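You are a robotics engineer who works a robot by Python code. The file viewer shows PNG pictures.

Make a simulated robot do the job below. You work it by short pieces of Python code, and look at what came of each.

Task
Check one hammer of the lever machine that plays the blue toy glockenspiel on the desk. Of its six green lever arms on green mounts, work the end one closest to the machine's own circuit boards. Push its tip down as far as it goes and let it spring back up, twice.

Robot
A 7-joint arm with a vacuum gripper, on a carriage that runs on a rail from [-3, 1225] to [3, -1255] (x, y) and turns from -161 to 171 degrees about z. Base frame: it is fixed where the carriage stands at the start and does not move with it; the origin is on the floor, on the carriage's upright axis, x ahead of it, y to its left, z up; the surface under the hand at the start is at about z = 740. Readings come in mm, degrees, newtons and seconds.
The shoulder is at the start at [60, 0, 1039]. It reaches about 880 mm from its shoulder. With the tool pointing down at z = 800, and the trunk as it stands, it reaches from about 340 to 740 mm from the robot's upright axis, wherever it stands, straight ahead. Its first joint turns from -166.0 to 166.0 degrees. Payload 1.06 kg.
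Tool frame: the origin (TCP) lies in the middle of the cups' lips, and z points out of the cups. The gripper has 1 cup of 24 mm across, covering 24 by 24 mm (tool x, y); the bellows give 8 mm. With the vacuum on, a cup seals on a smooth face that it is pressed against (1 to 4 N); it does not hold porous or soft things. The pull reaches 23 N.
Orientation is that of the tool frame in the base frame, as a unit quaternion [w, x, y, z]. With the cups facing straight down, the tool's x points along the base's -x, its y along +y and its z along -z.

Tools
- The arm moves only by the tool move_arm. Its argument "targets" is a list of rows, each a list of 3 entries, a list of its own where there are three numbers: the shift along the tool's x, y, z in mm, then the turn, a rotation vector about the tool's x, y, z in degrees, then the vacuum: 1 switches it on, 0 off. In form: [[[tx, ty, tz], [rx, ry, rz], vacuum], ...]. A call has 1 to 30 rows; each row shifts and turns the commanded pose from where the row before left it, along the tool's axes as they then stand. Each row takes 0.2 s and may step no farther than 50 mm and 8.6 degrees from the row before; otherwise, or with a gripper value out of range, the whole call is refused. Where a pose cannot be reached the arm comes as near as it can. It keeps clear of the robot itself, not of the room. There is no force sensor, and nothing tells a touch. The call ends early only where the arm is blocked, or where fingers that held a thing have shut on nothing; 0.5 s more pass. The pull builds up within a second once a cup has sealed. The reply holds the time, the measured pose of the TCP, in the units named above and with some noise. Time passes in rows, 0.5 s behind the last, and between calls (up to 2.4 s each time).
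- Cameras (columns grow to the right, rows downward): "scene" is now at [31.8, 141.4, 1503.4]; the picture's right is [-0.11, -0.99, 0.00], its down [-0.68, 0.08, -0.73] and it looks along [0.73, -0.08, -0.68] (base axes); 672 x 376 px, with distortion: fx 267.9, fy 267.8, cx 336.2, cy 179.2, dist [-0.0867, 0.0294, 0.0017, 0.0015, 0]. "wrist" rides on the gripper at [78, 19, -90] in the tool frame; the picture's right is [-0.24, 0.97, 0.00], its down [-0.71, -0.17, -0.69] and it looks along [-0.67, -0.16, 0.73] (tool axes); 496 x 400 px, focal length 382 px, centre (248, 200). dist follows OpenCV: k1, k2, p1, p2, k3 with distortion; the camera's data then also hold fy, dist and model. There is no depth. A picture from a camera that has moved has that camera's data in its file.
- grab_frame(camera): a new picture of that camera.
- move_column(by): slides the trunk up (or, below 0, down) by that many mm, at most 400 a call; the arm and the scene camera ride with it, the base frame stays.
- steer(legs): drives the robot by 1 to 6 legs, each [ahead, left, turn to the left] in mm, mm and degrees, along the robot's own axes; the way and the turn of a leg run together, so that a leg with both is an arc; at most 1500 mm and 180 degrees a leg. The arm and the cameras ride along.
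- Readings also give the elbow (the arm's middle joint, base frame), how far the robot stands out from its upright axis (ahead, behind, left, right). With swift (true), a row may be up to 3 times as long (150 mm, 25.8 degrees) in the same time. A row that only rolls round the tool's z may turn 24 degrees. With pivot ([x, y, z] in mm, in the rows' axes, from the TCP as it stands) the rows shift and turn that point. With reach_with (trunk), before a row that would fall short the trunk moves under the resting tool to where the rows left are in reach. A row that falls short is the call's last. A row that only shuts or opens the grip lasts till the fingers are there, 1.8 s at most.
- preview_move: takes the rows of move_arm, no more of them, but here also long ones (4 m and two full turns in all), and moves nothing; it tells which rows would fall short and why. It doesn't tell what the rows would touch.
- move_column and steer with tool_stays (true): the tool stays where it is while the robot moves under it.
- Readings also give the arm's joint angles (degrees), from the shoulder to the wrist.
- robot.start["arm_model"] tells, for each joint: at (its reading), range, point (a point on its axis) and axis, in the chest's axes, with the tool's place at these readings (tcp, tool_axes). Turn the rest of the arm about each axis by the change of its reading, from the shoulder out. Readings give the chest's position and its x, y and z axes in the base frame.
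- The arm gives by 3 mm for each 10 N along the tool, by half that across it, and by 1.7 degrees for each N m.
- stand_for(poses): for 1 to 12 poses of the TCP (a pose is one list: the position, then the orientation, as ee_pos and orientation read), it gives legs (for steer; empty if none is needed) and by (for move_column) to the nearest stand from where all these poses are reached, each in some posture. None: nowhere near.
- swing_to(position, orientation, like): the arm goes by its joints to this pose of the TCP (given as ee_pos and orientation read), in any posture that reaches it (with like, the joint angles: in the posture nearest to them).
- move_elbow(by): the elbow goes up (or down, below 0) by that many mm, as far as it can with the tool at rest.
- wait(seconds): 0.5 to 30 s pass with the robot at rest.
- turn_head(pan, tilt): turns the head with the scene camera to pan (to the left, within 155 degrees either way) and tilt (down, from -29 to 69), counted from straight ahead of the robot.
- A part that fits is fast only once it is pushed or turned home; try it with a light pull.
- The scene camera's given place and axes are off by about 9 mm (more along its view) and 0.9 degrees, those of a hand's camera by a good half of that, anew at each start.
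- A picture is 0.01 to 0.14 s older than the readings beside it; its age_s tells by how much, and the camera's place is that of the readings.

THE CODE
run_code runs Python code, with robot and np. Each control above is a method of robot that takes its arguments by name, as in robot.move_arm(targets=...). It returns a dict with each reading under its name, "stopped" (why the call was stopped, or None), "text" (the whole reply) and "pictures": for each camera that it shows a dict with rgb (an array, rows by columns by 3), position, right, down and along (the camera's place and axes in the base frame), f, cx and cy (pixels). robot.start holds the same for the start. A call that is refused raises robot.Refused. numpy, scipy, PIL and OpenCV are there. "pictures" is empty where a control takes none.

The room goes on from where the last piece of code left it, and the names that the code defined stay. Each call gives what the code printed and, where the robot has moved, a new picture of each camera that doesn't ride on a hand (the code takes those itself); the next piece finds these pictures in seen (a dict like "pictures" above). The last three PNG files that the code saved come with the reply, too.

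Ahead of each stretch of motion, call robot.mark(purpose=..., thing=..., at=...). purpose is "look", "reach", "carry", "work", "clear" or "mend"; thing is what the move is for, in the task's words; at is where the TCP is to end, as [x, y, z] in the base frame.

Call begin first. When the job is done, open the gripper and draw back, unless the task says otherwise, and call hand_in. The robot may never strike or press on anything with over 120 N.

Request:
begin()

```text
The code runs in /workdir/runs/start0.
clock: 0.0
ee_pos: [526.6, 8.7, 1041.1]
orientation: [0.0, 0.0, 1.0, 0.0]
joint angles: [-0.3, 17.2, 0.8, 96.4, -0.3, 66.4, 1.2]
elbow: [190.9, 2.3, 1343.3]
trunk travel left (down, up): [-446.0, 144.0]
robot x, y, heading: [-0.8, -1.2, -0.1]
stands out: [568.0, 223.0, 1435.0, 1466.0]
chest position: [0.9, 0.6, 1039.2]
chest axes: [[1.0, 0.0, 0.0], [0.0, 1.0, 0.0], [0.0, 0.0, 1.0]]
head pan, tilt: [-6.5, 42.8]
at 0 s; pictures: scene
```

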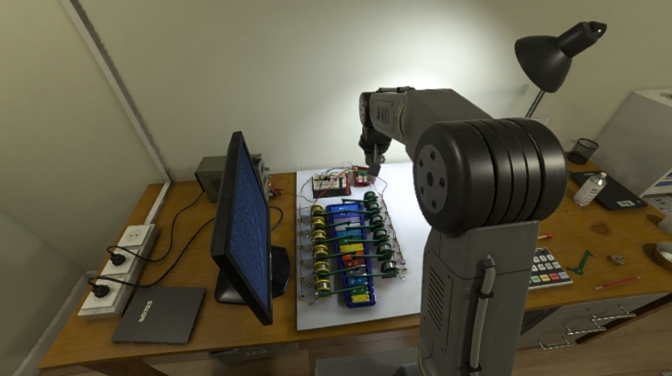

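```python
from PIL import Image
import cv2
print(robot.start.keys())
for k,v in robot.start.items():
    if k not in('pictures','text'): print(k,v)
s=robot.grab_frame(camera="scene"); w=robot.grab_frame(camera="wrist")
print(s.keys())
S0=s['pictures']['scene'];W0=w['pictures']['wrist']
for P in (S0,W0): print({k:v for k,v in P.items() if k!='rgb'})
Image.fromarray(S0['rgb']).crop((280,150,440,340)).resize((960,1140),Image.BICUBIC).save('s.png')
Image.fromarray(W0['rgb']).resize((1240,1000),Image.BICUBIC).save('w.png')
```

```text
dict_keys(['stopped', 'text', 'clock', 'ee_pos', 'orientation', 'joint angles', 'elbow', 'trunk travel left (down, up)', 'robot x, y, heading', 'stands out', 'chest position', 'chest axes', 'head pan, tilt', 'pictures', 'arm_model'])
stopped None
clock 0.0
ee_pos [526.6, 8.7, 1041.1]
orientation [0.0, 0.0, 1.0, 0.0]
joint angles [-0.3, 17.2, 0.8, 96.4, -0.3, 66.4, 1.2]
elbow [190.9, 2.3, 1343.3]
trunk travel left (down, up) [-446.0, 144.0]
robot x, y, heading [-0.8, -1.2, -0.1]
stands out [568.0, 223.0, 1435.0, 1466.0]
chest position [0.9, 0.6, 1039.2]
chest axes [[1.0, 0.0, 0.0], [0.0, 1.0, 0.0], [0.0, 0.0, 1.0]]
head pan, tilt [-6.5, 42.8]
arm_model {'at': [-0.33, 17.2, 0.79, 96.4, -0.26, 66.38, 1.22], 'range': [[-164.0, 164.0], [-84.0, 118.0], [-147.0, 147.0], [2.0, 147.0], [-164.0, 164.0], [-115.0, 115.0], [-172.0, 172.0]], 'point': [[60.0, 0.0, -163.7], [60.0, 0.0, 0.0], [89.4, 0.2, 95.0], [193.3, 1.3, 305.6], [310.0, 3.5, 295.0], [526.6, 8.0, 200.3], [526.6, 8.0, 130.3]], 'axis': [[0.0, 0.0, -1.0], [-0.0058, 1.0, 0.0], [0.2956, 0.0017, 0.9553], [-0.019, 0.9998, 0.0041], [0.9162, 0.019, -0.4003], [-0.0208, 0.9998, -0.0001], [0.0004, -0.0001, -1.0]], 'slides': [False, False, False, False, False, False, False], 'tcp': [526.7, 8.0, 2.3], 'tool_axes':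 [[-1.0, 0.0005, -0.0004], [0.0005, 1.0, -0.0001], [0.0004, -0.0001, -1.0]]}
dict_keys(['stopped', 'text', 'taken', 'pictures'])
{'position': array([  31.8,  141.4, 1503.4]), 'right': array([-0.1131, -0.9936,  0.    ]), 'down': array([-0.6754,  0.0769, -0.7334]), 'along': array([ 0.7287, -0.0829, -0.6797]), 'f': 267.9, 'cx': 336.2, 'cy': 179.2, 'fy': 267.8, 'dist': array([-0.0867,  0.0294,  0.0017,  0.0015,  0.    ]), 'model': 'radial', 'age_s': 0.021}
{'position': array([ 448.3,   28.6, 1132. ]), 'right': array([ 2.354e-01,  9.719e-01, -3.000e-04]), 'down': array([ 0.7076, -0.1711,  0.6857]), 'along': array([ 0.6663, -0.1617, -0.728 ]), 'f': 381.7, 'cx': 248.0, 'cy': 200.0, 'age_s': 0.034}
at 0 s; pictures: s.png, w.png
```

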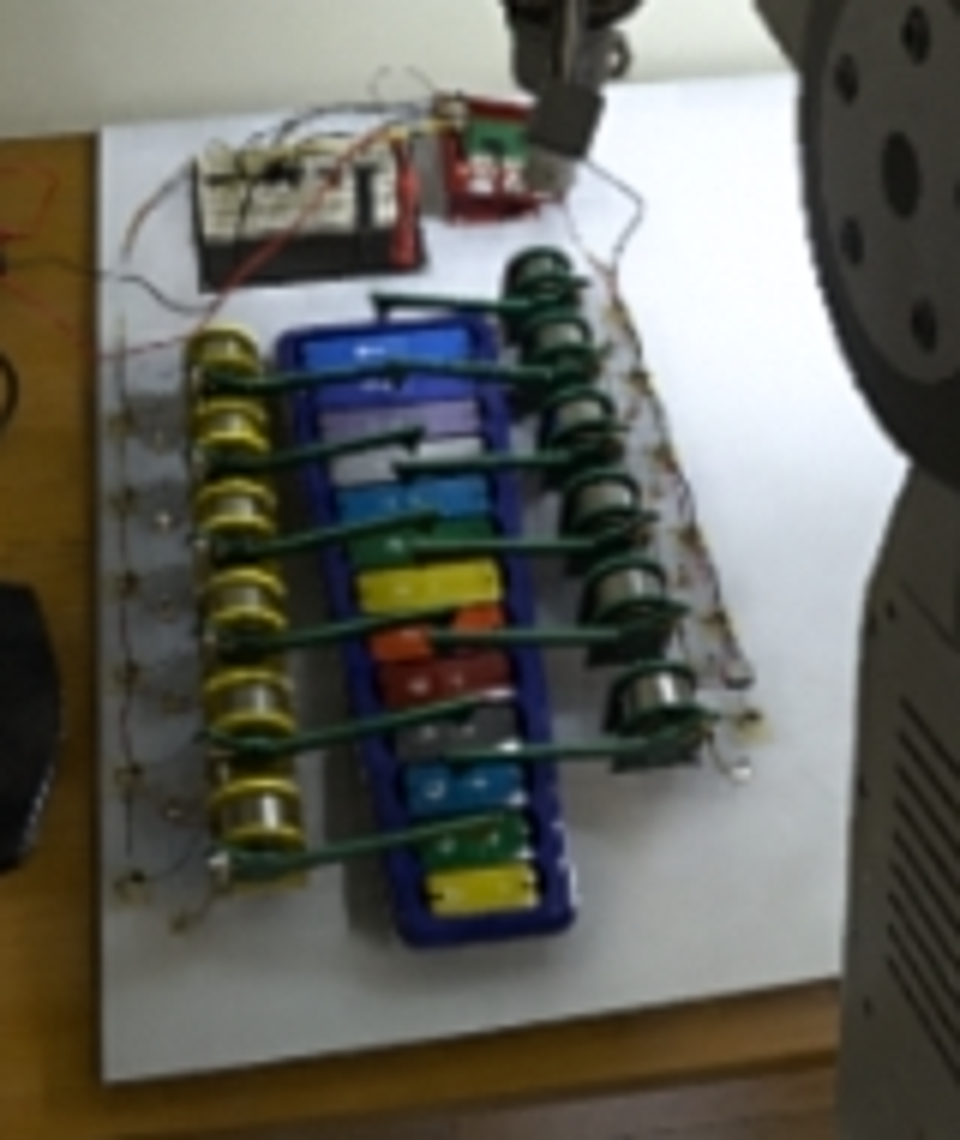

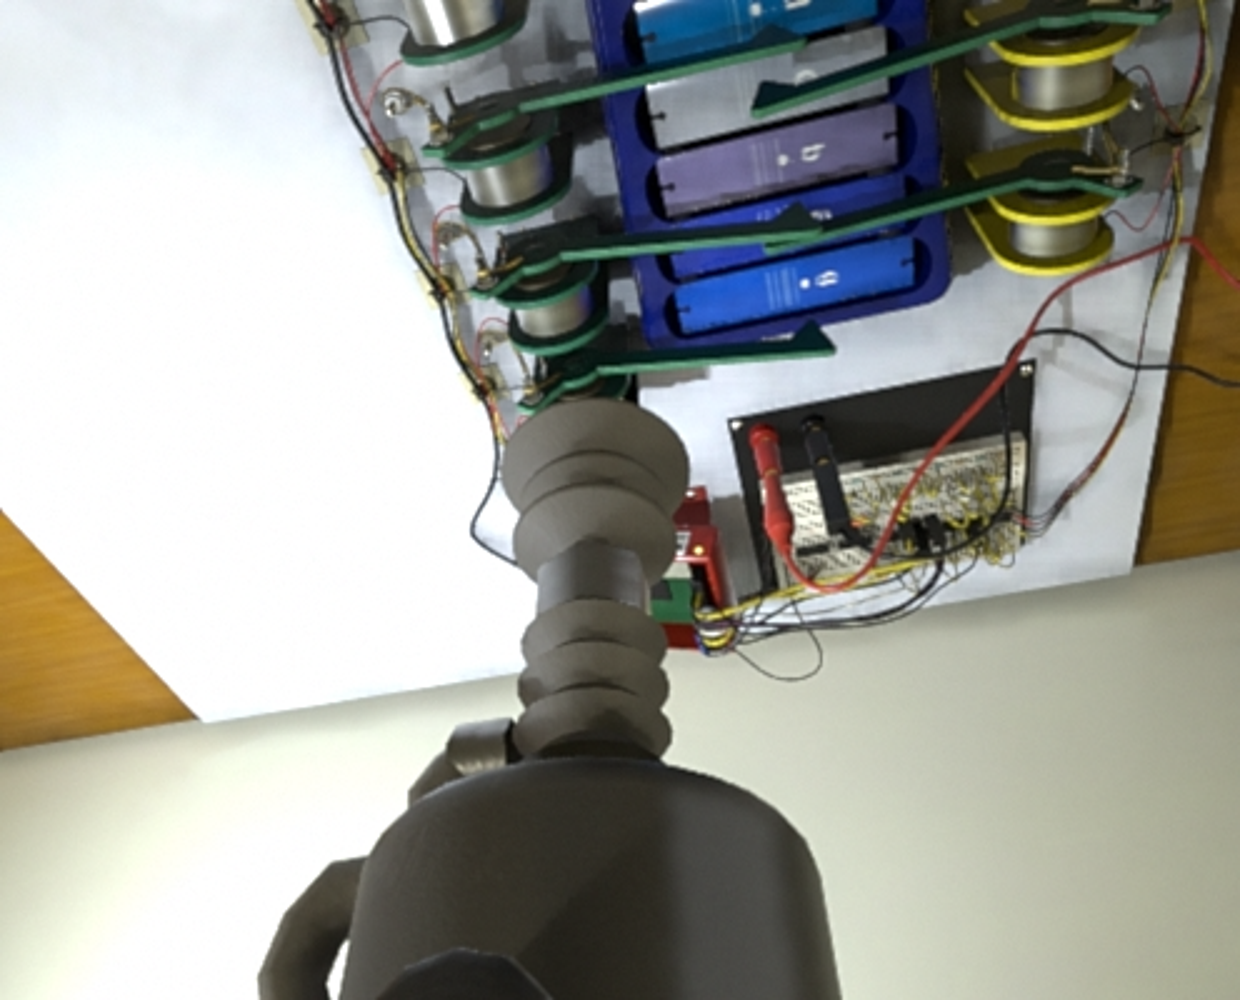

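```python
def ray(P,u,v):
    if 'dist' in P:
        K=np.array([[P['f'],0,P['cx']],[0,P['fy'],P['cy']],[0,0,1]])
        x,y=cv2.undistortPoints(np.array([[[u,v]]],float),K,np.array(P['dist']))[0,0]
    else: x,y=(u-P['cx'])/P['f'],(v-P['cy'])/P['f']
    d=x*P['right']+y*P['down']+P['along']; return np.array(P['position']),d/np.linalg.norm(d)
def proj(P,X):
    d=np.array(X)-P['position']; c=np.array([d@P['right'],d@P['down'],d@P['along']])
    if 'dist' in P:
        K=np.array([[P['f'],0,P['cx']],[0,P['fy'],P['cy']],[0,0,1]])
        return cv2.projectPoints(c[None],np.zeros(3),np.zeros(3),K,np.array(P['dist']))[0][0,0]
    return np.array([P['cx']+P['f']*c[0]/c[2],P['cy']+P['f']*c[1]/c[2]])
def tri(*obs):
    A=np.zeros((3,3));b=np.zeros(3);R=[ray(*o) for o in obs]
    for o,d in R:
        M=np.eye(3)-np.outer(d,d);A+=M;b+=M@o
    X=np.linalg.solve(A,b)
    return X.round(1),[round(float(np.linalg.norm(np.cross(X-o,d))),1) for o,d in R]
def atz(P,u,v,z):
    o,d=ray(P,u,v);return (o+d*(z-o[2])/d[2]).round(1)
def avg(cam,n=8):
    Ps=[robot.grab_frame(camera=cam)['pictures'][cam] for _ in range(n)]
    P=dict(Ps[-1]);P['rgb']=np.mean([p['rgb'].astype(float) for p in Ps],0).round().astype(np.uint8)
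    for k in('position','right','down','along'):P[k]=np.mean([p[k] for p in Ps],0)
    return P
from PIL import ImageDraw
def crop(P,box,s,name,gamma=1.0,marks=(),step=10):
    a=(255*(P['rgb']/255.)**gamma).astype(np.uint8)
    im=Image.fromarray(a).crop(box).resize(((box[2]-box[0])*s,(box[3]-box[1])*s),Image.BICUBIC)
    d=ImageDraw.Draw(im)
    for u in range(-(-box[0]//step)*step,box[2],step):
        x=(u-box[0]+.5)*s; d.line([x,0,x,8],fill='red'); d.text((x+2,8),str(u),fill='red')
    for v in range(-(-box[1]//step)*step,box[3],step):
        y=(v-box[1]+.5)*s; d.line([0,y,8,y],fill='red'); d.text((10,y-5),str(v),fill='red')
    for u,v in marks:
        x=(u-box[0]+.5)*s;y=(v-box[1]+.5)*s;d.ellipse([x-3,y-3,x+3,y+3],outline='magenta')
    im.save(name)
S0=avg('scene');W0=avg('wrist')
crop(S0,(320,180,390,230),16,'s.png',0.7)
crop(W0,(195,70,355,180),8,'w.png',0.7)
print(tri((S0,342.3,199.3),(W0,333,139)))
print(tri((S0,343.3,202.5),(W0,325,128.5)))
```

```text
(array([658.2,  53.7, 831.1]), [7.4, 7.4])
(array([661.3,  49.3, 809.1]), [6.5, 6.5])
at 0 s; pictures: s.png, w.png
```

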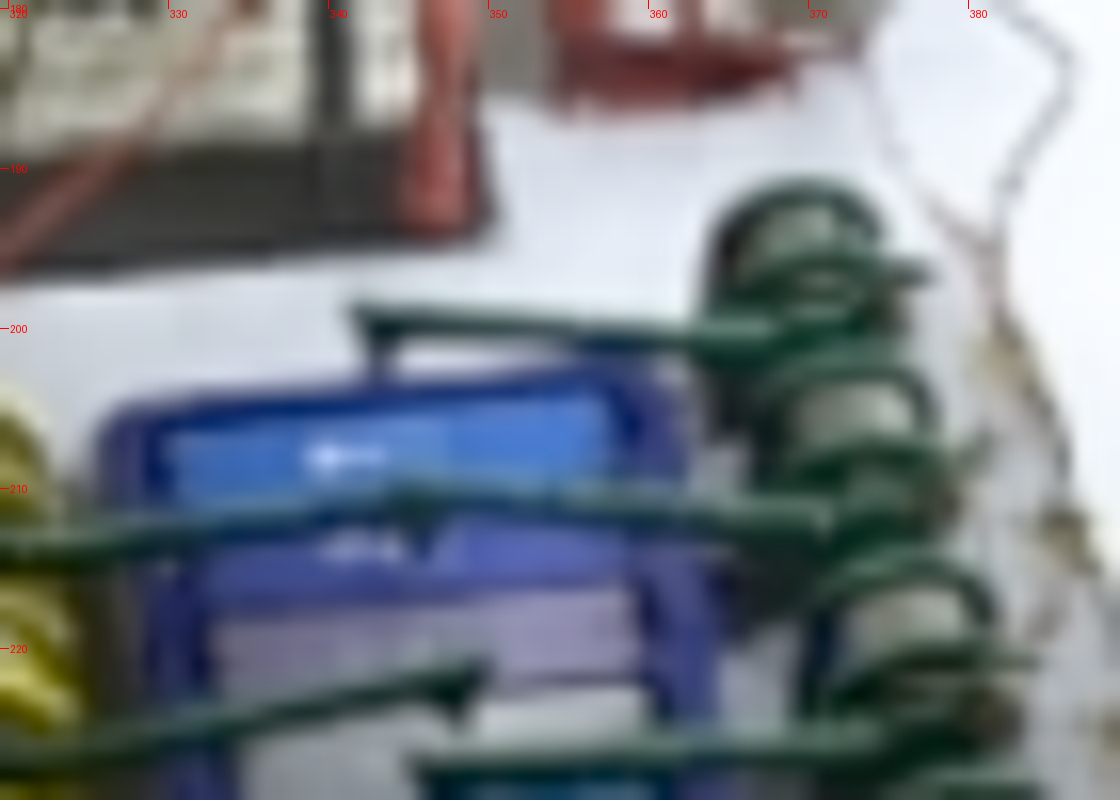

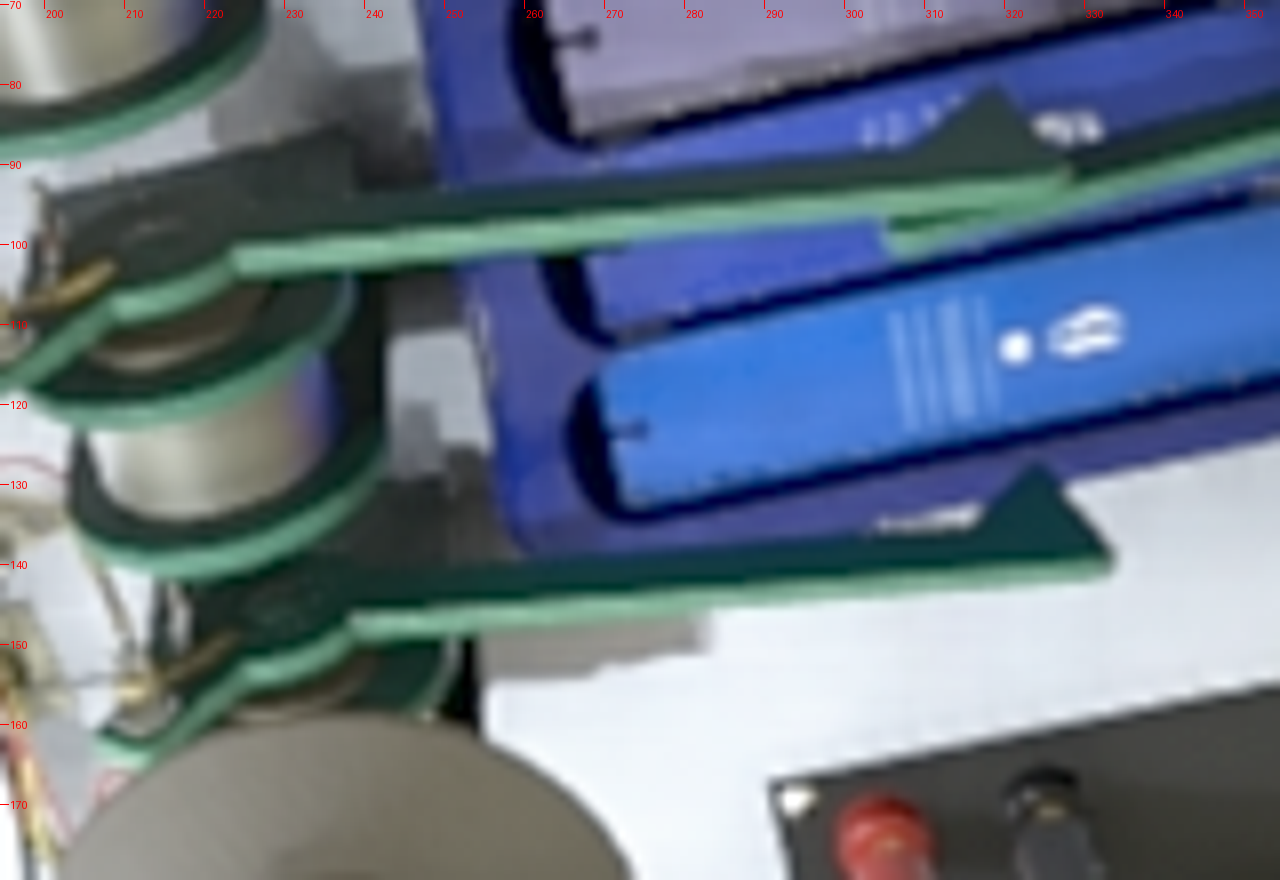

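```python
for z in(760,780,800,820):
    print(z,'tip',atz(W0,333,140,z),atz(S0,341.7,198.7,z),'piv',atz(W0,229,145,z),'tip2',atz(W0,328,92,z),'tipY',atz(W0,305.5,100,z),'key',atz(W0,321,113,z))
print('bb corner',atz(W0,290.5,167,742),atz(S0,350.3,194,742))
print('board far corners',atz(W0,1133/2.5,573/2.5,742),atz(S0,280+101/6,150+128/6,742))
print(robot.stand_for(poses=[[690,40,900,0,0,1,0],[690,40,770,0,0,1,0],[720,40,770,0,0,1,0]]))
```

```text
760 tip [718.7  64.9 760. ] [718.5  42.3 760. ] piv [696.9 -54.8 760. ] tip2 [656.2  65.1 760. ] tipY [659.9  40.7 760. ] key [679.7  55.2 760. ]
780 tip [704.1  63.  780. ] [700.  45. 780.] piv [683.6 -50.3 780. ] tip2 [645.1  63.1 780. ] tipY [648.6  40.1 780. ] key [667.2  53.7 780. ]
800 tip [689.6  61.  800. ] [681.6  47.7 800. ] piv [670.2 -45.9 800. ] tip2 [633.9  61.2 800. ] tipY [637.2  39.4 800. ] key [654.8  52.3 800. ]
820 tip [675.1  59.1 820. ] [663.1  50.3 820. ] piv [656.8 -41.4 820. ] tip2 [622.7  59.2 820. ] tipY [625.8  38.8 820. ] key [642.4  50.9 820. ]
bb corner [761.    9.4 742. ] [756.4   3.  742. ]
board far corners [937.2 229.3 742. ] [917.2 212.2 742. ]
{'stopped': None, 'text': 'legs: None\nby: None', 'legs': None, 'by': None, 'pictures': {}}
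at 0 s; pictures: scene
```

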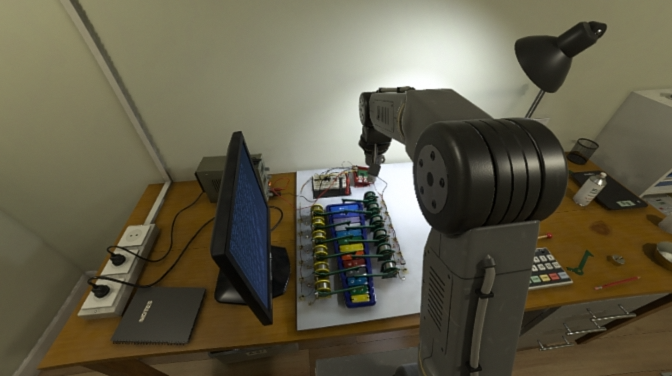

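```python
from scipy.spatial.transform import Rotation as Rot
def Rq(q): return Rot.from_quat([q[1],q[2],q[3],q[0]])
for p in([690,40,900],[670,50,880],[670,50,820],[670,50,780],[690,50,780],[650,50,900]):
    print(p,robot.stand_for(poses=[p+[0,0,1,0]])['text'].replace('\n','; '))
    d=np.array(p)-np.array([526.6,8.7,1041.1])
    print(robot.preview_move(targets=[[[-d[0],d[1],-d[2]],[0,0,0],0]])['text'])
```

```text
[690, 40, 900] legs: []; by: 0.0
every row is in reach
[670, 50, 880] legs: []; by: 0.0
every row is in reach
[670, 50, 820] legs: []; by: 0.0
every row is in reach
[670, 50, 780] legs: []; by: 0.0
every row is in reach
[690, 50, 780] legs: []; by: 0.0
every row is in reach
[650, 50, 900] legs: []; by: 0.0
every row is in reach
at 0 s; pictures: scene
```

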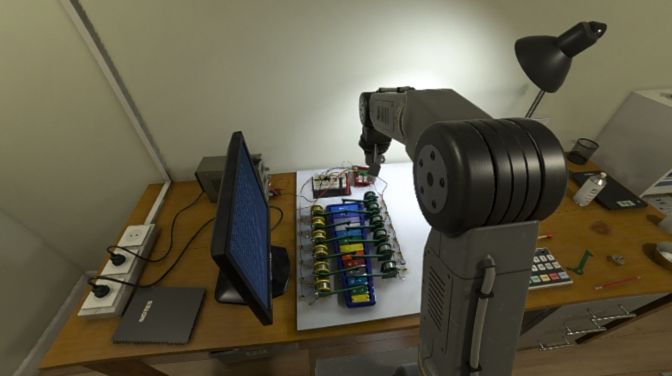

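```python
cmd=np.array([526.6,8.7,1041.1])
def rows_to(p,n,ease=True):
    d=np.array(p,float)-cmd
    t=np.linspace(0,1,n+1); s=(0.5*(t*t*(3-2*t))+0.5*t) if ease else t
    return [[[float(-d[0]*k),float(d[1]*k),float(-d[2]*k)],[0,0,0],0] for k in np.diff(s)]
def go(p,n,ease=True):
    global cmd
    r=robot.move_arm(targets=rows_to(p,n,ease)); cmd=np.array(p,float); print(r['text']); return r
robot.mark(purpose="reach",thing="tip of the end green lever arm closest to the circuit boards",at=[675,50,895])
r=go([675,50,895],7)
W1=avg('wrist');S1=avg('scene')
crop(W1,(0,0,496,400),2,'w.png',0.8,step=50)
crop(W1,(80,0,360,170),5,'w2.png',0.7)
```

```text
clock: 1.9
ee_pos: [674.7, 49.6, 896.0]
orientation: [0.0, 0.0, 1.0, 0.0]
joint angles: [-4.0, 53.1, 1.1, 62.1, -1.0, 64.9, 5.2]
elbow: [347.7, 19.2, 1206.1]
joints allow a turn about the tool's z of: [190.0, -200.0]
trunk travel left (down, up): [-446.0, 144.0]
robot x, y, heading: [-0.8, -1.2, -0.1]
stands out: [719.0, 223.0, 1435.0, 1466.0]
chest position: [0.8, 0.6, 1039.2]
chest axes: [[1.0, 0.0, 0.0001], [0.0, 1.0, 0.0], [-0.0001, 0.0, 1.0]]
head pan, tilt: [-6.5, 42.8]
at 2 s; pictures: scene, w.png, w2.png
```

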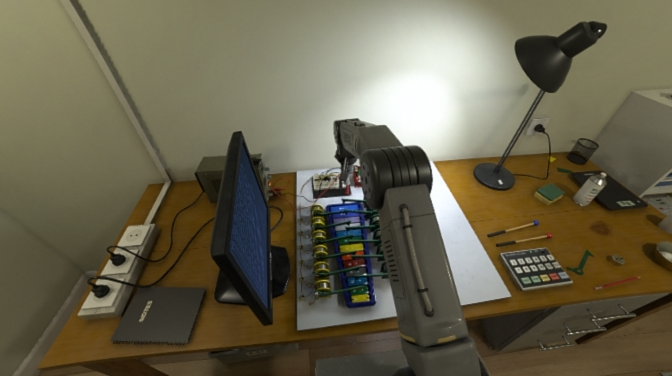

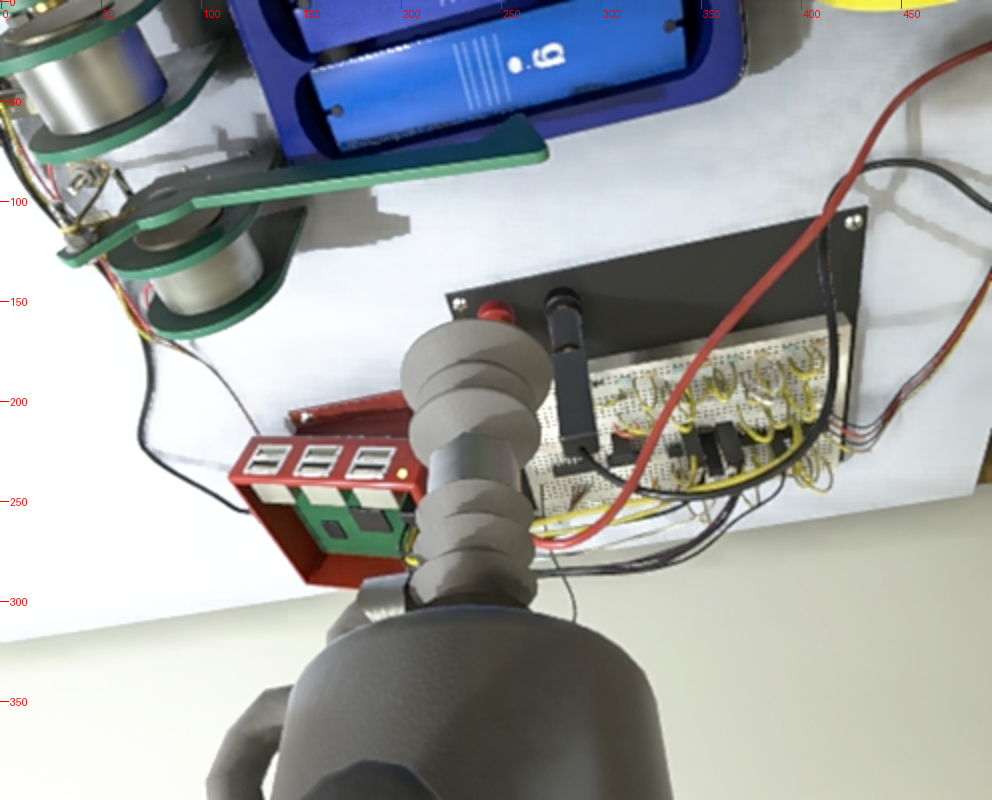

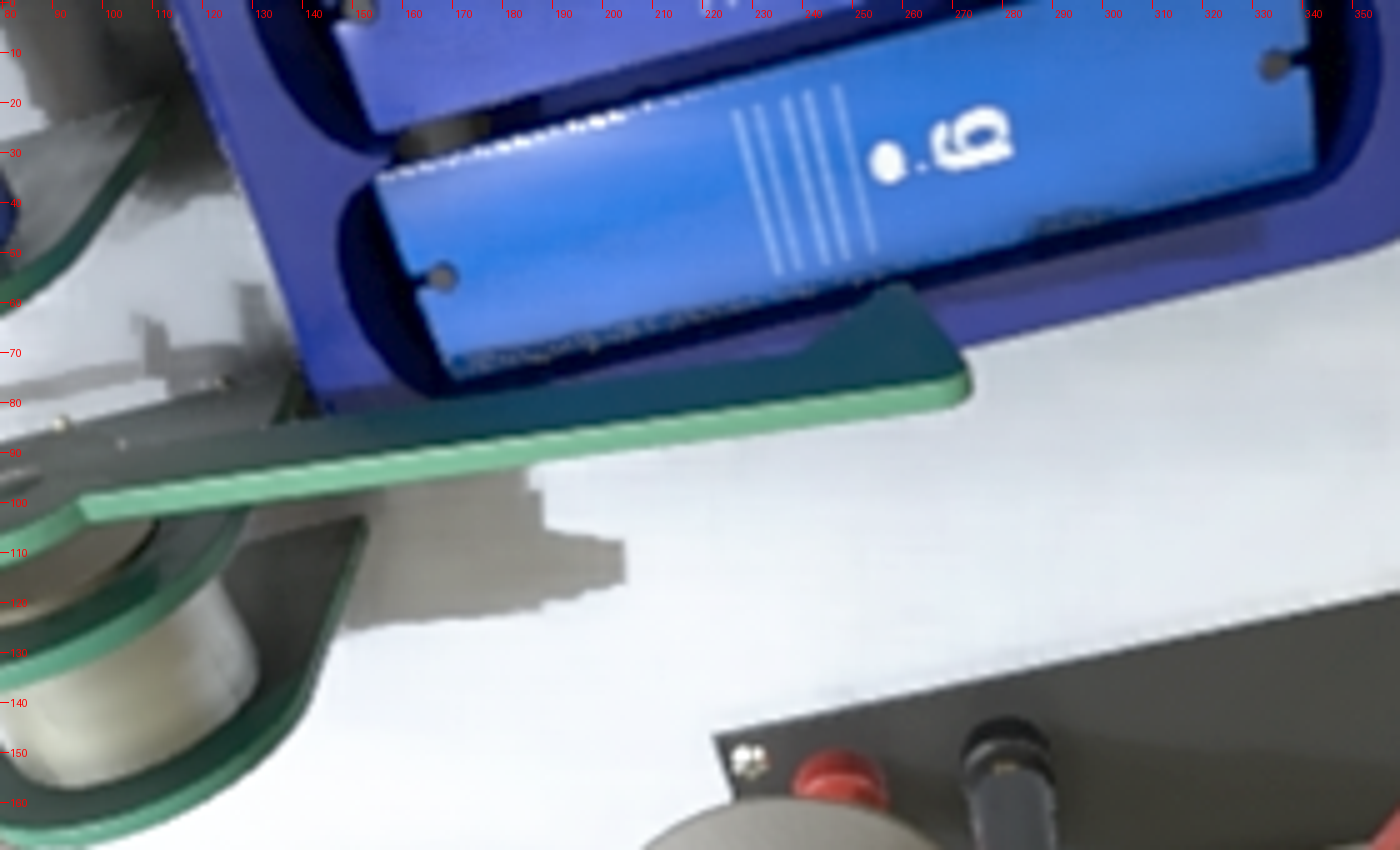

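```python
pts={'tip_end':((333.3,138.8),(273.5,75.5)),
'apex':((324.3,127.2),(259,56.3)),
'neck':((238.3,146.3),(95.3,98.7)),
'keydot':((321.4,112.8),(257,32)),
'keycorner':((272,133.3),(170,75.5)),
'keypin':((274.5,123.2),(167.8,54.8)),
'bbcorner':((290.5,167),(222.3,146.5)),
'bbscrew':((294,169.4),(229.3,151.3)),
'tail':((206.5,161.5),(28,126.5))}
for k,(a,b) in pts.items(): print(k,tri((W0,*a),(W1,*b)))
print(W1['position'],W1['right'],W1['down'],W1['along'])
tcp=np.array(r['ee_pos'])
ring=[proj(W1,tcp+12*np.array([np.cos(a),np.sin(a),0])) for a in np.linspace(0,2*np.pi,24,endpoint=False)]
crop(W1,(180,140,300,320),6,'w.png',0.8,marks=ring+[proj(W1,tcp+[0,0,h]) for h in range(0,50,10)])
crop(W1,(10,60,160,180),8,'w2.png',0.6)
crop(S1,(320,160,390,230),14,'s.png',0.7,marks=[proj(S1,tcp)])
```

```text
tip_end (array([677.8,  60.2, 814.2]), [0.2, 0.2])
apex (array([674.8,  54.2, 795.6]), [0.1, 0.1])
neck (array([676.1, -37.3, 796.9]), [0.1, 0.1])
keydot (array([670. ,  54.6, 775.2]), [0.1, 0.1])
keycorner (array([ 6.831e+02, -7.000e-01,  7.739e+02]), [0.7, 0.7])
keypin (array([669.6,   4.1, 777.2]), [0.0, 0.0])
bbcorner (array([752.4,  10. , 752.5]), [0.2, 0.2])
bbscrew (array([758.9,  13.6, 750.7]), [0.0, 0.0])
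tail (array([676. , -71.4, 812.7]), [0.3, 0.3])
[596.6  67.7 986.1] [ 2.357e-01  9.718e-01 -8.000e-04] [ 0.7088 -0.1713  0.6843] [ 0.6648 -0.1618 -0.7292]
at 2 s; pictures: w.png, w2.png, s.png
```

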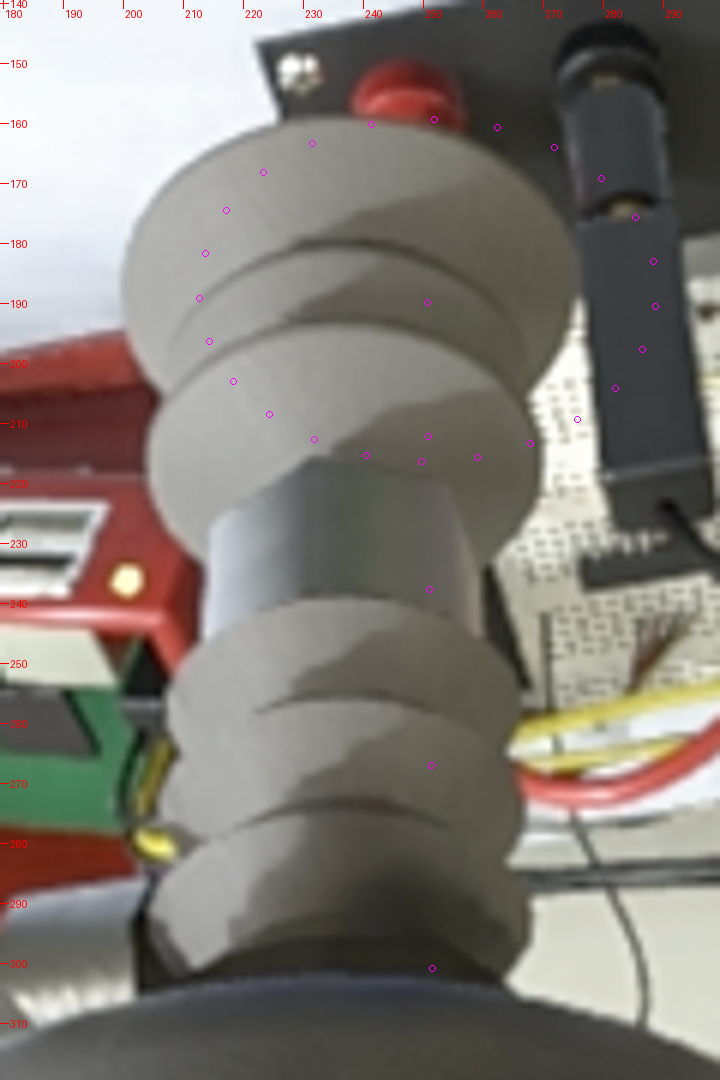

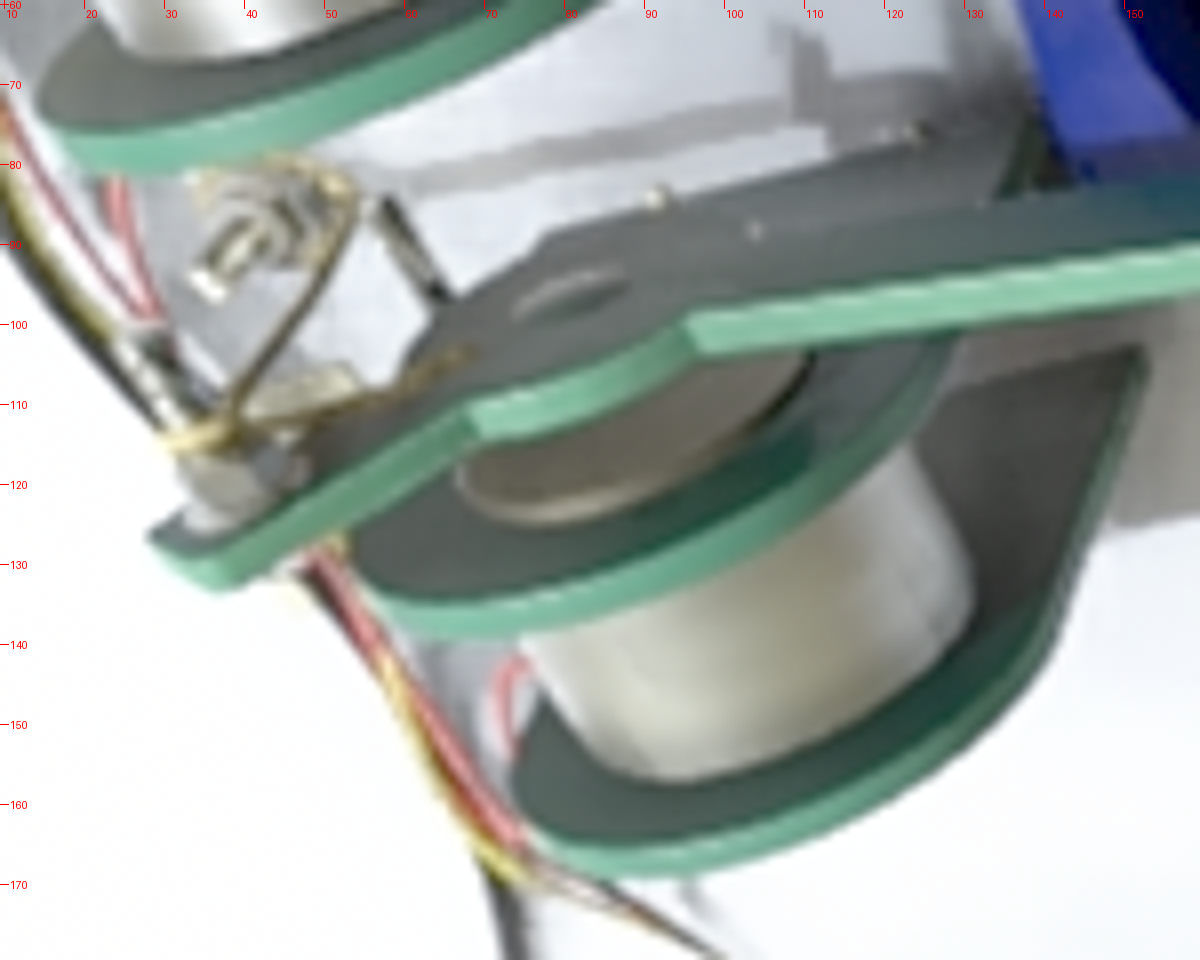

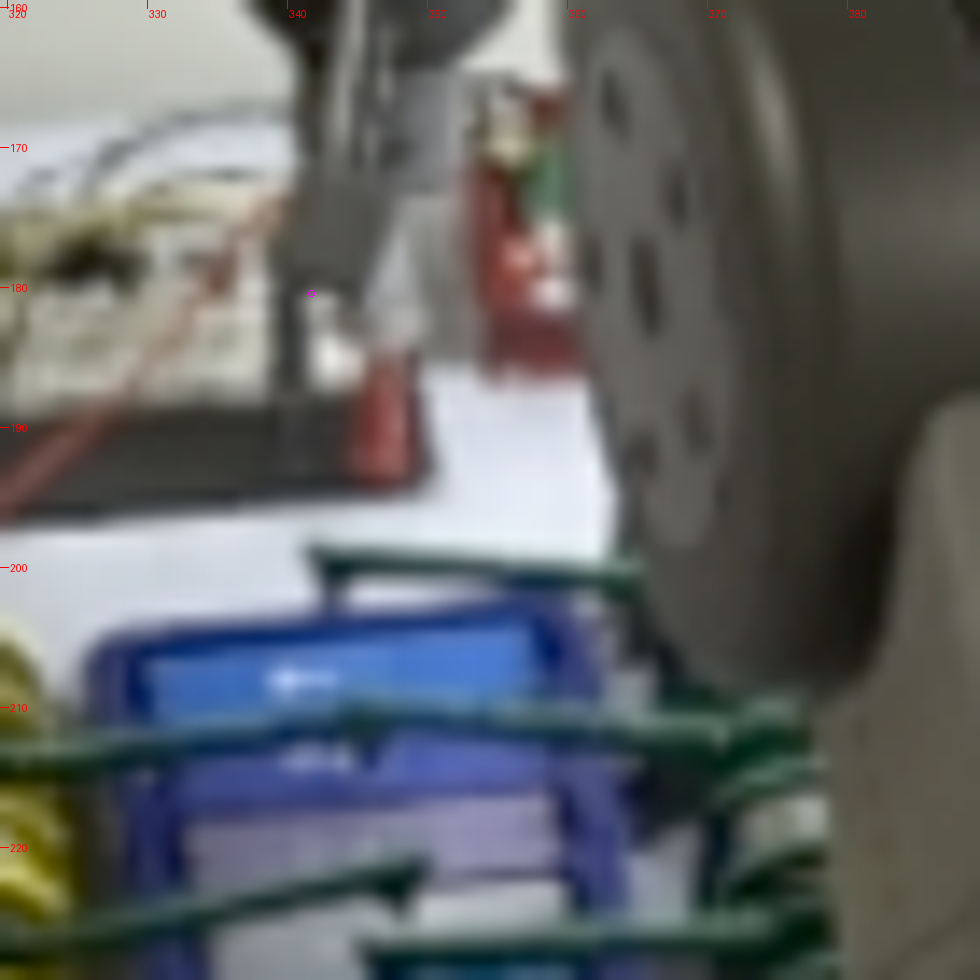

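```python
from scipy.optimize import least_squares
from scipy.ndimage import map_coordinates
def edge_pts(P,c,a,b,angs,w=5):
    im=P['rgb'].astype(float);out=[]
    for t in np.radians(angs):
        p=np.array(c)+[a*np.cos(t),-b*np.sin(t)];n=np.array([np.cos(t)/a,-np.sin(t)/b]);n/=np.linalg.norm(n)
        s=np.arange(-w,w,.1);q=p[None]+s[:,None]*n
        v=np.stack([map_coordinates(im[...,k],[q[:,1],q[:,0]],order=3) for k in range(3)],1)
        g=np.linalg.norm(np.gradient(v,axis=0),axis=1);out.append(q[g.argmax()])
    return np.array(out)
E=edge_pts(W1,(238,187),38,28,np.arange(-25,206,6),3)
r1=r
tcp0=np.array([526.6,8.7,1041.1]);tcp1=np.array(r1['ee_pos'])
# tool frame from camera nominal
Ct=np.array([W0['right'],W0['down'],W0['along']])
def cor(P,x):
    Q=dict(P);C=np.array([P['right'],P['down'],P['along']]).T
    C2=C@Rot.from_rotvec(np.radians(x[3:6])).as_matrix()
    Q['position']=P['position']+C@x[:3];Q['right'],Q['down'],Q['along']=C2.T;return Q
obs={k:[(W0,a),(W1,b)] for k,(a,b) in pts.items() if k not in('keycorner',)}
axis_pts=[(236.8,214.5),(236.3,275),(236.2,294)]
def res(x,obs):
    o=[*(x[:3]/3.0),*(x[3:6]/0.35)]
    Q=cor(W1,x)
    for u,v in E:
        oo,d=ray(Q,u,v);p=oo+d*(tcp1[2]-oo[2])/d[2];o.append((np.linalg.norm((p-tcp1)[:2])-12)/0.4)
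    for u,v in axis_pts:
        oo,d=ray(Q,u,v);n=np.cross(d,[0,0,1]);n/=np.linalg.norm(n);o.append((tcp1-oo)@n/0.3)
    for i,(k,L) in enumerate(obs.items()):
        X=x[6+3*i:9+3*i]
        for P,uv in L:o+=list((proj(cor(P,x),X)-uv)/0.6)
    return np.array(o)
def solve(obs):
    x0=np.r_[np.zeros(6),np.concatenate([tri(*[(P,*uv) for P,uv in L])[0] for L in obs.values()])]
    f=least_squares(res,x0,args=(obs,),loss='soft_l1');x=f.x
    print('mount',x[:6].round(2),'cost',round(f.cost,1))
    for i,k in enumerate(obs):print(k,x[6+3*i:9+3*i].round(1))
    return x
x=solve(obs)
Q=cor(W1,x)
ring=[proj(Q,tcp1+12*np.array([np.cos(a),np.sin(a),0])) for a in np.linspace(0,2*np.pi,24,endpoint=False)]
crop(W1,(180,140,300,320),6,'w.png',0.8,marks=ring+[proj(Q,tcp1+[0,0,h]) for h in range(0,50,10)])
```

```text
mount [3.87 0.08 1.45 0.08 0.07 0.11] cost 3.7
tip_end [679.3  64.2 813.6]
apex [676.4  58.3 794.9]
neck [677.6 -33.1 796.1]
keydot [671.6  58.7 774.5]
keypin [671.2   8.3 776.5]
bbcorner [753.3  14.4 752.3]
bbscrew [759.8  17.9 750.6]
tail [677.4 -67.1 811.6]
at 2 s; pictures: w.png
```

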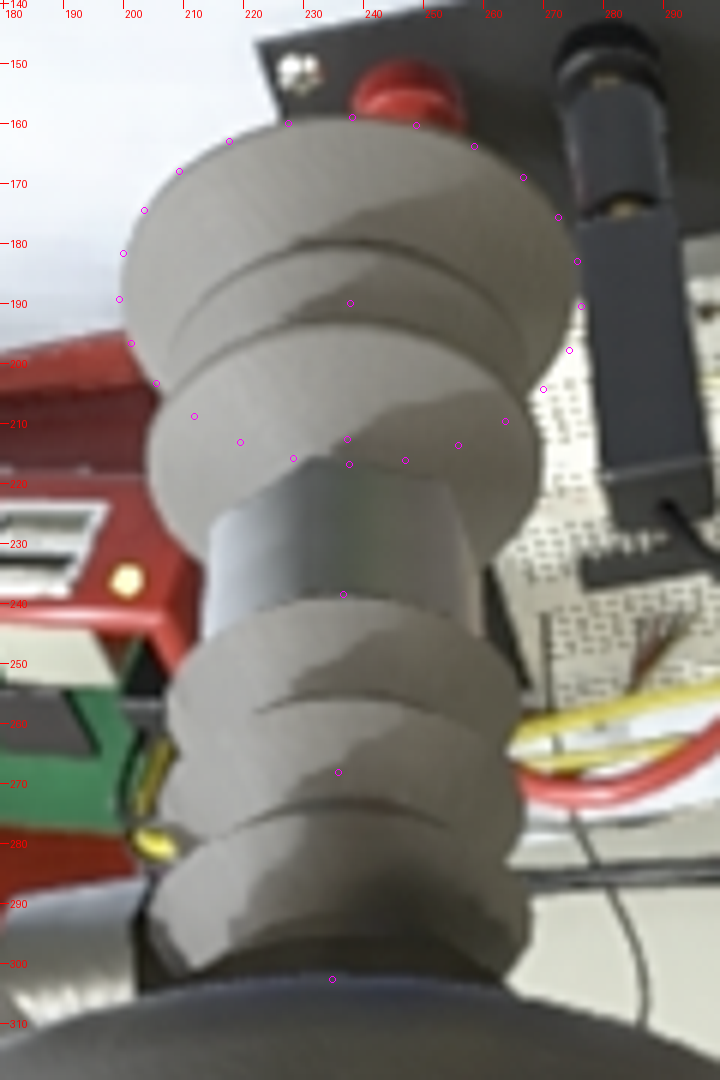

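```python
robot.mark(purpose="reach",thing="tip of the end green lever arm closest to the circuit boards",at=[679,58,826])
r2=go([679,58,825],4)
W2=avg('wrist');Q=cor(W2,x)
names=list(obs);X={k:x[6+3*i:9+3*i] for i,k in enumerate(names)}
for k in X:print(k,proj(Q,X[k]).round(1))
crop(W2,(0,0,496,400),2,'w.png',0.8,step=50,marks=[proj(Q,p) for p in X.values()])
crop(W2,(90,50,310,210),6,'w2.png',0.7,marks=[proj(Q,p) for p in X.values()])
```

```text
clock: 3.1
ee_pos: [679.1, 56.9, 825.8]
orientation: [0.0, 0.0, 1.0, 0.0]
joint angles: [-4.7, 60.0, 1.1, 61.4, -1.1, 58.6, 5.8]
elbow: [366.3, 25.9, 1170.8]
joints allow a turn about the tool's z of: [190.0, -200.0]
trunk travel left (down, up): [-446.0, 144.0]
robot x, y, heading: [-0.8, -1.2, -0.1]
stands out: [725.0, 223.0, 1435.0, 1466.0]
chest position: [0.8, 0.6, 1039.2]
chest axes: [[1.0, 0.0, 0.0], [0.0, 1.0, 0.0], [0.0, 0.0, 1.0]]
head pan, tilt: [-6.5, 42.8]
tip_end [258.3 163.6]
apex [239.6 129. ]
neck [ 20.6 179.3]
keydot [238.4  90.4]
keypin [119.5 118.6]
bbcorner [201.8 212. ]
bbscrew [210.8 216.4]
tail [-74.2 220.8]
at 3 s; pictures: scene, w.png, w2.png
```

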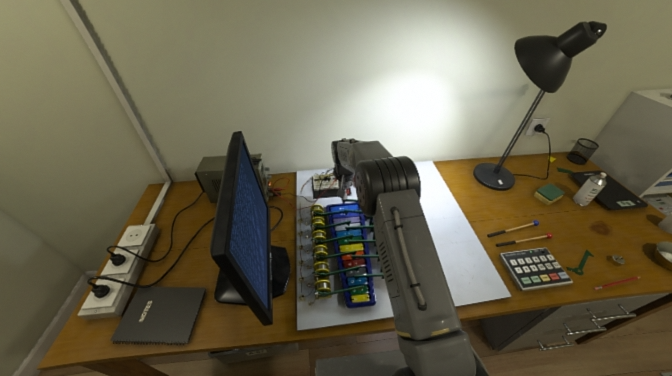

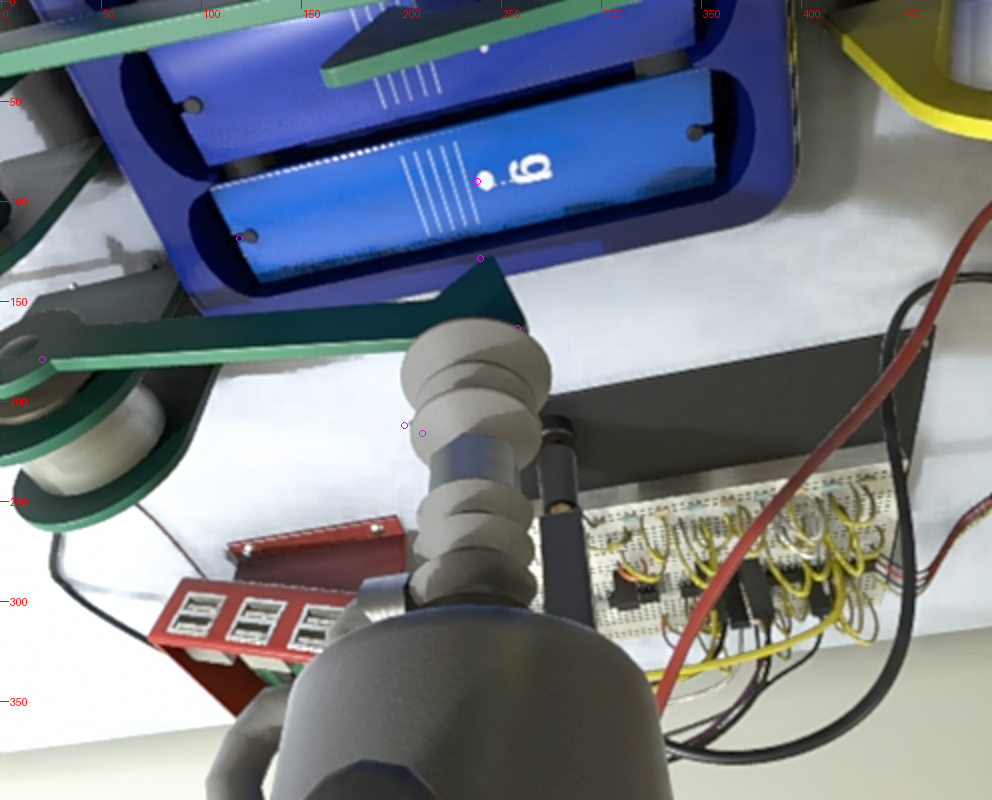

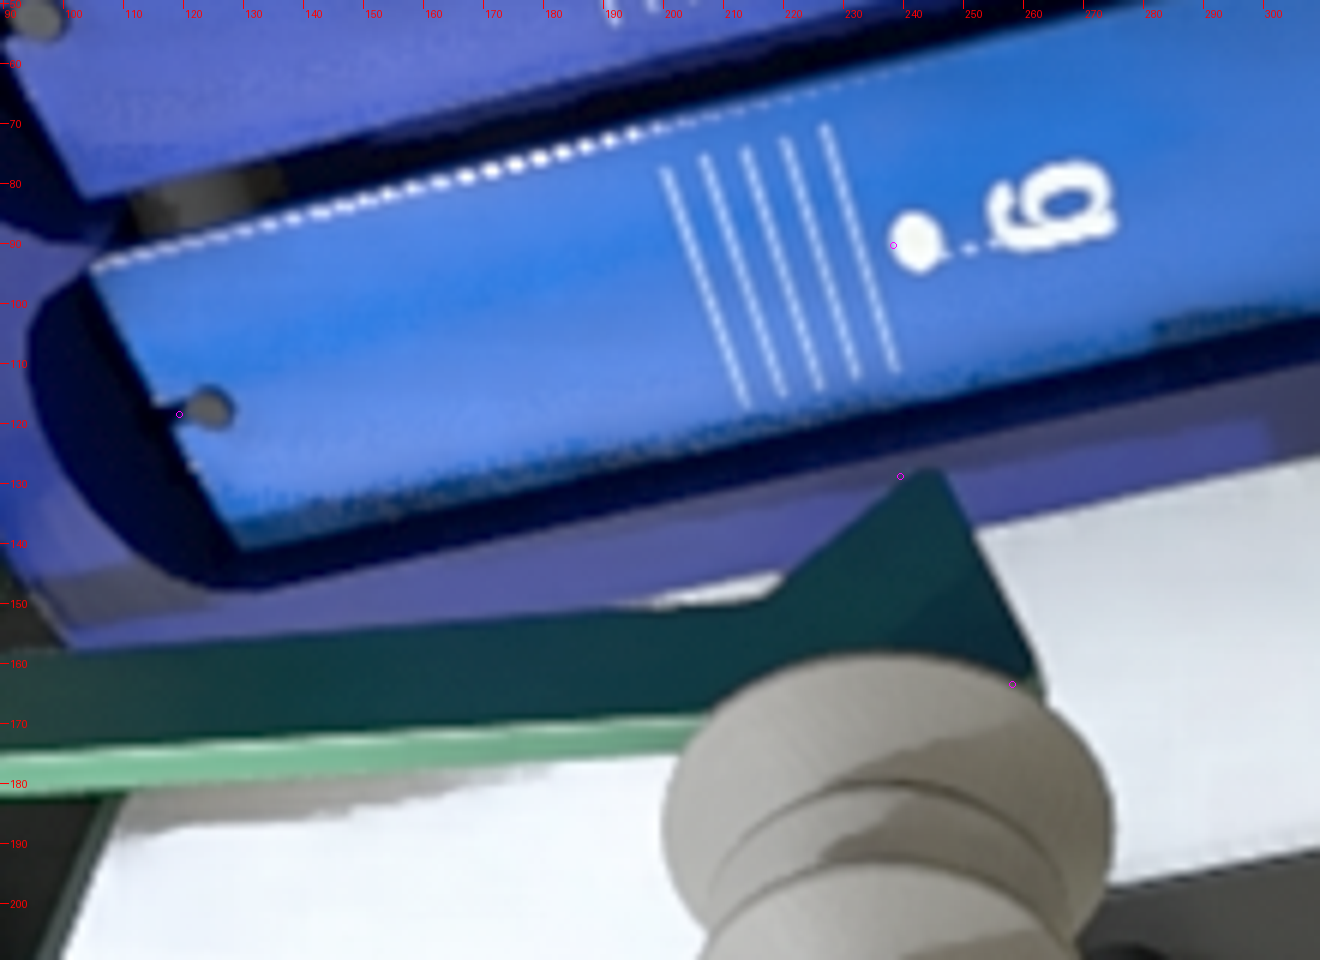

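```python
obs['apex'].append((W2,(244,127.3)));obs['keydot'].append((W2,(242,89.6)));obs['keypin'].append((W2,(124.5,117.5)));obs['neck'].append((W2,(25.5,178.5)));obs['tip_end'].append((W2,(263,163.5)))
obs['keypin2']=[(W1,(334.5,12.3)),(W2,(346.5,65.5))]
obs['keyc1']=[(W0,(272,133.3)),(W1,(170,75.5)),(W2,(129.5,141))]
obs['keyc2']=[(W1,(154.3,34.5)),(W2,(104.3,94))]
obs['bbc2']=[(W0,(414,143.5)),(W1,(433.5,102.5)),(W2,(467.5,161.5))]
obs['tipY']=[(W0,(305.3,98.5)),(W2,(160,33))]
x=solve(obs)
X={k:x[6+3*i:9+3*i] for i,k in enumerate(obs)}
def atx(P,u,v,xx):
    o,d=ray(cor(P,x),u,v);return (o+d*(xx-o[0])/d[0]).round(1)
xf=(X['apex'][0]+X['neck'][0])/2
print('top edge',atx(W2,205,168.7,xf),atx(W2,100,175,xf),atx(W1,262,76.8,xf),'apex',atx(W2,244,127.3,xf),'pivot',atx(W1,80.5,96,xf))
```

```text
mount [3.75 1.22 1.23 0.59 0.13 1.59] cost 19.4
tip_end [678.7  66.1 815. ]
apex [676.4  60.6 794.2]
neck [676.2 -31.  793.6]
keydot [671.   61.5 775.3]
keypin [670.5  11.1 774.4]
bbcorner [751.   16.3 752.7]
bbscrew [757.5  19.7 751.2]
tail [674.5 -64.9 809.9]
keypin2 [671.3 102.1 776.7]
keyc1 [683.5   6.1 771.1]
keyc2 [658.8   8.2 774.2]
bbc2 [758.6 167.4 747.5]
tipY [635.4  46.7 801.4]
top edge [676.3  47.  814.2] [676.3   5.3 803.5] [676.3  60.8 818.2] apex [676.3  60.7 794.3] pivot [676.3 -44.2 783.2]
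at 3 s; pictures: none, as the robot has not moved
```

```python
robot.mark(purpose="work",thing="tip of the end green lever arm: first push down",at=[679,59,793])
r3=go([679,59,796],5)
W3=avg('wrist')
crop(W3,(0,0,496,400),2,'w.png',0.8,step=50)
crop(W3,(90,90,310,270),6,'w2.png',0.7)
```

```text
clock: 4.3
ee_pos: [678.7, 60.2, 796.5]
orientation: [0.0, 0.0, 1.0, -0.001]
joint angles: [-5.0, 63.0, 1.0, 60.6, -1.1, 56.3, 6.1]
elbow: [369.0, 27.3, 1157.1]
joints allow a turn about the tool's z of: [190.0, -200.0]
trunk travel left (down, up): [-446.0, 144.0]
robot x, y, heading: [-0.8, -1.2, -0.1]
stands out: [726.0, 223.0, 1435.0, 1466.0]
chest position: [0.9, 0.8, 1039.2]
chest axes: [[1.0, 0.0002, 0.0], [-0.0002, 1.0, -0.0002], [0.0, 0.0002, 1.0]]
head pan, tilt: [-6.5, 42.8]
at 4 s; pictures: scene, w.png, w2.png
```

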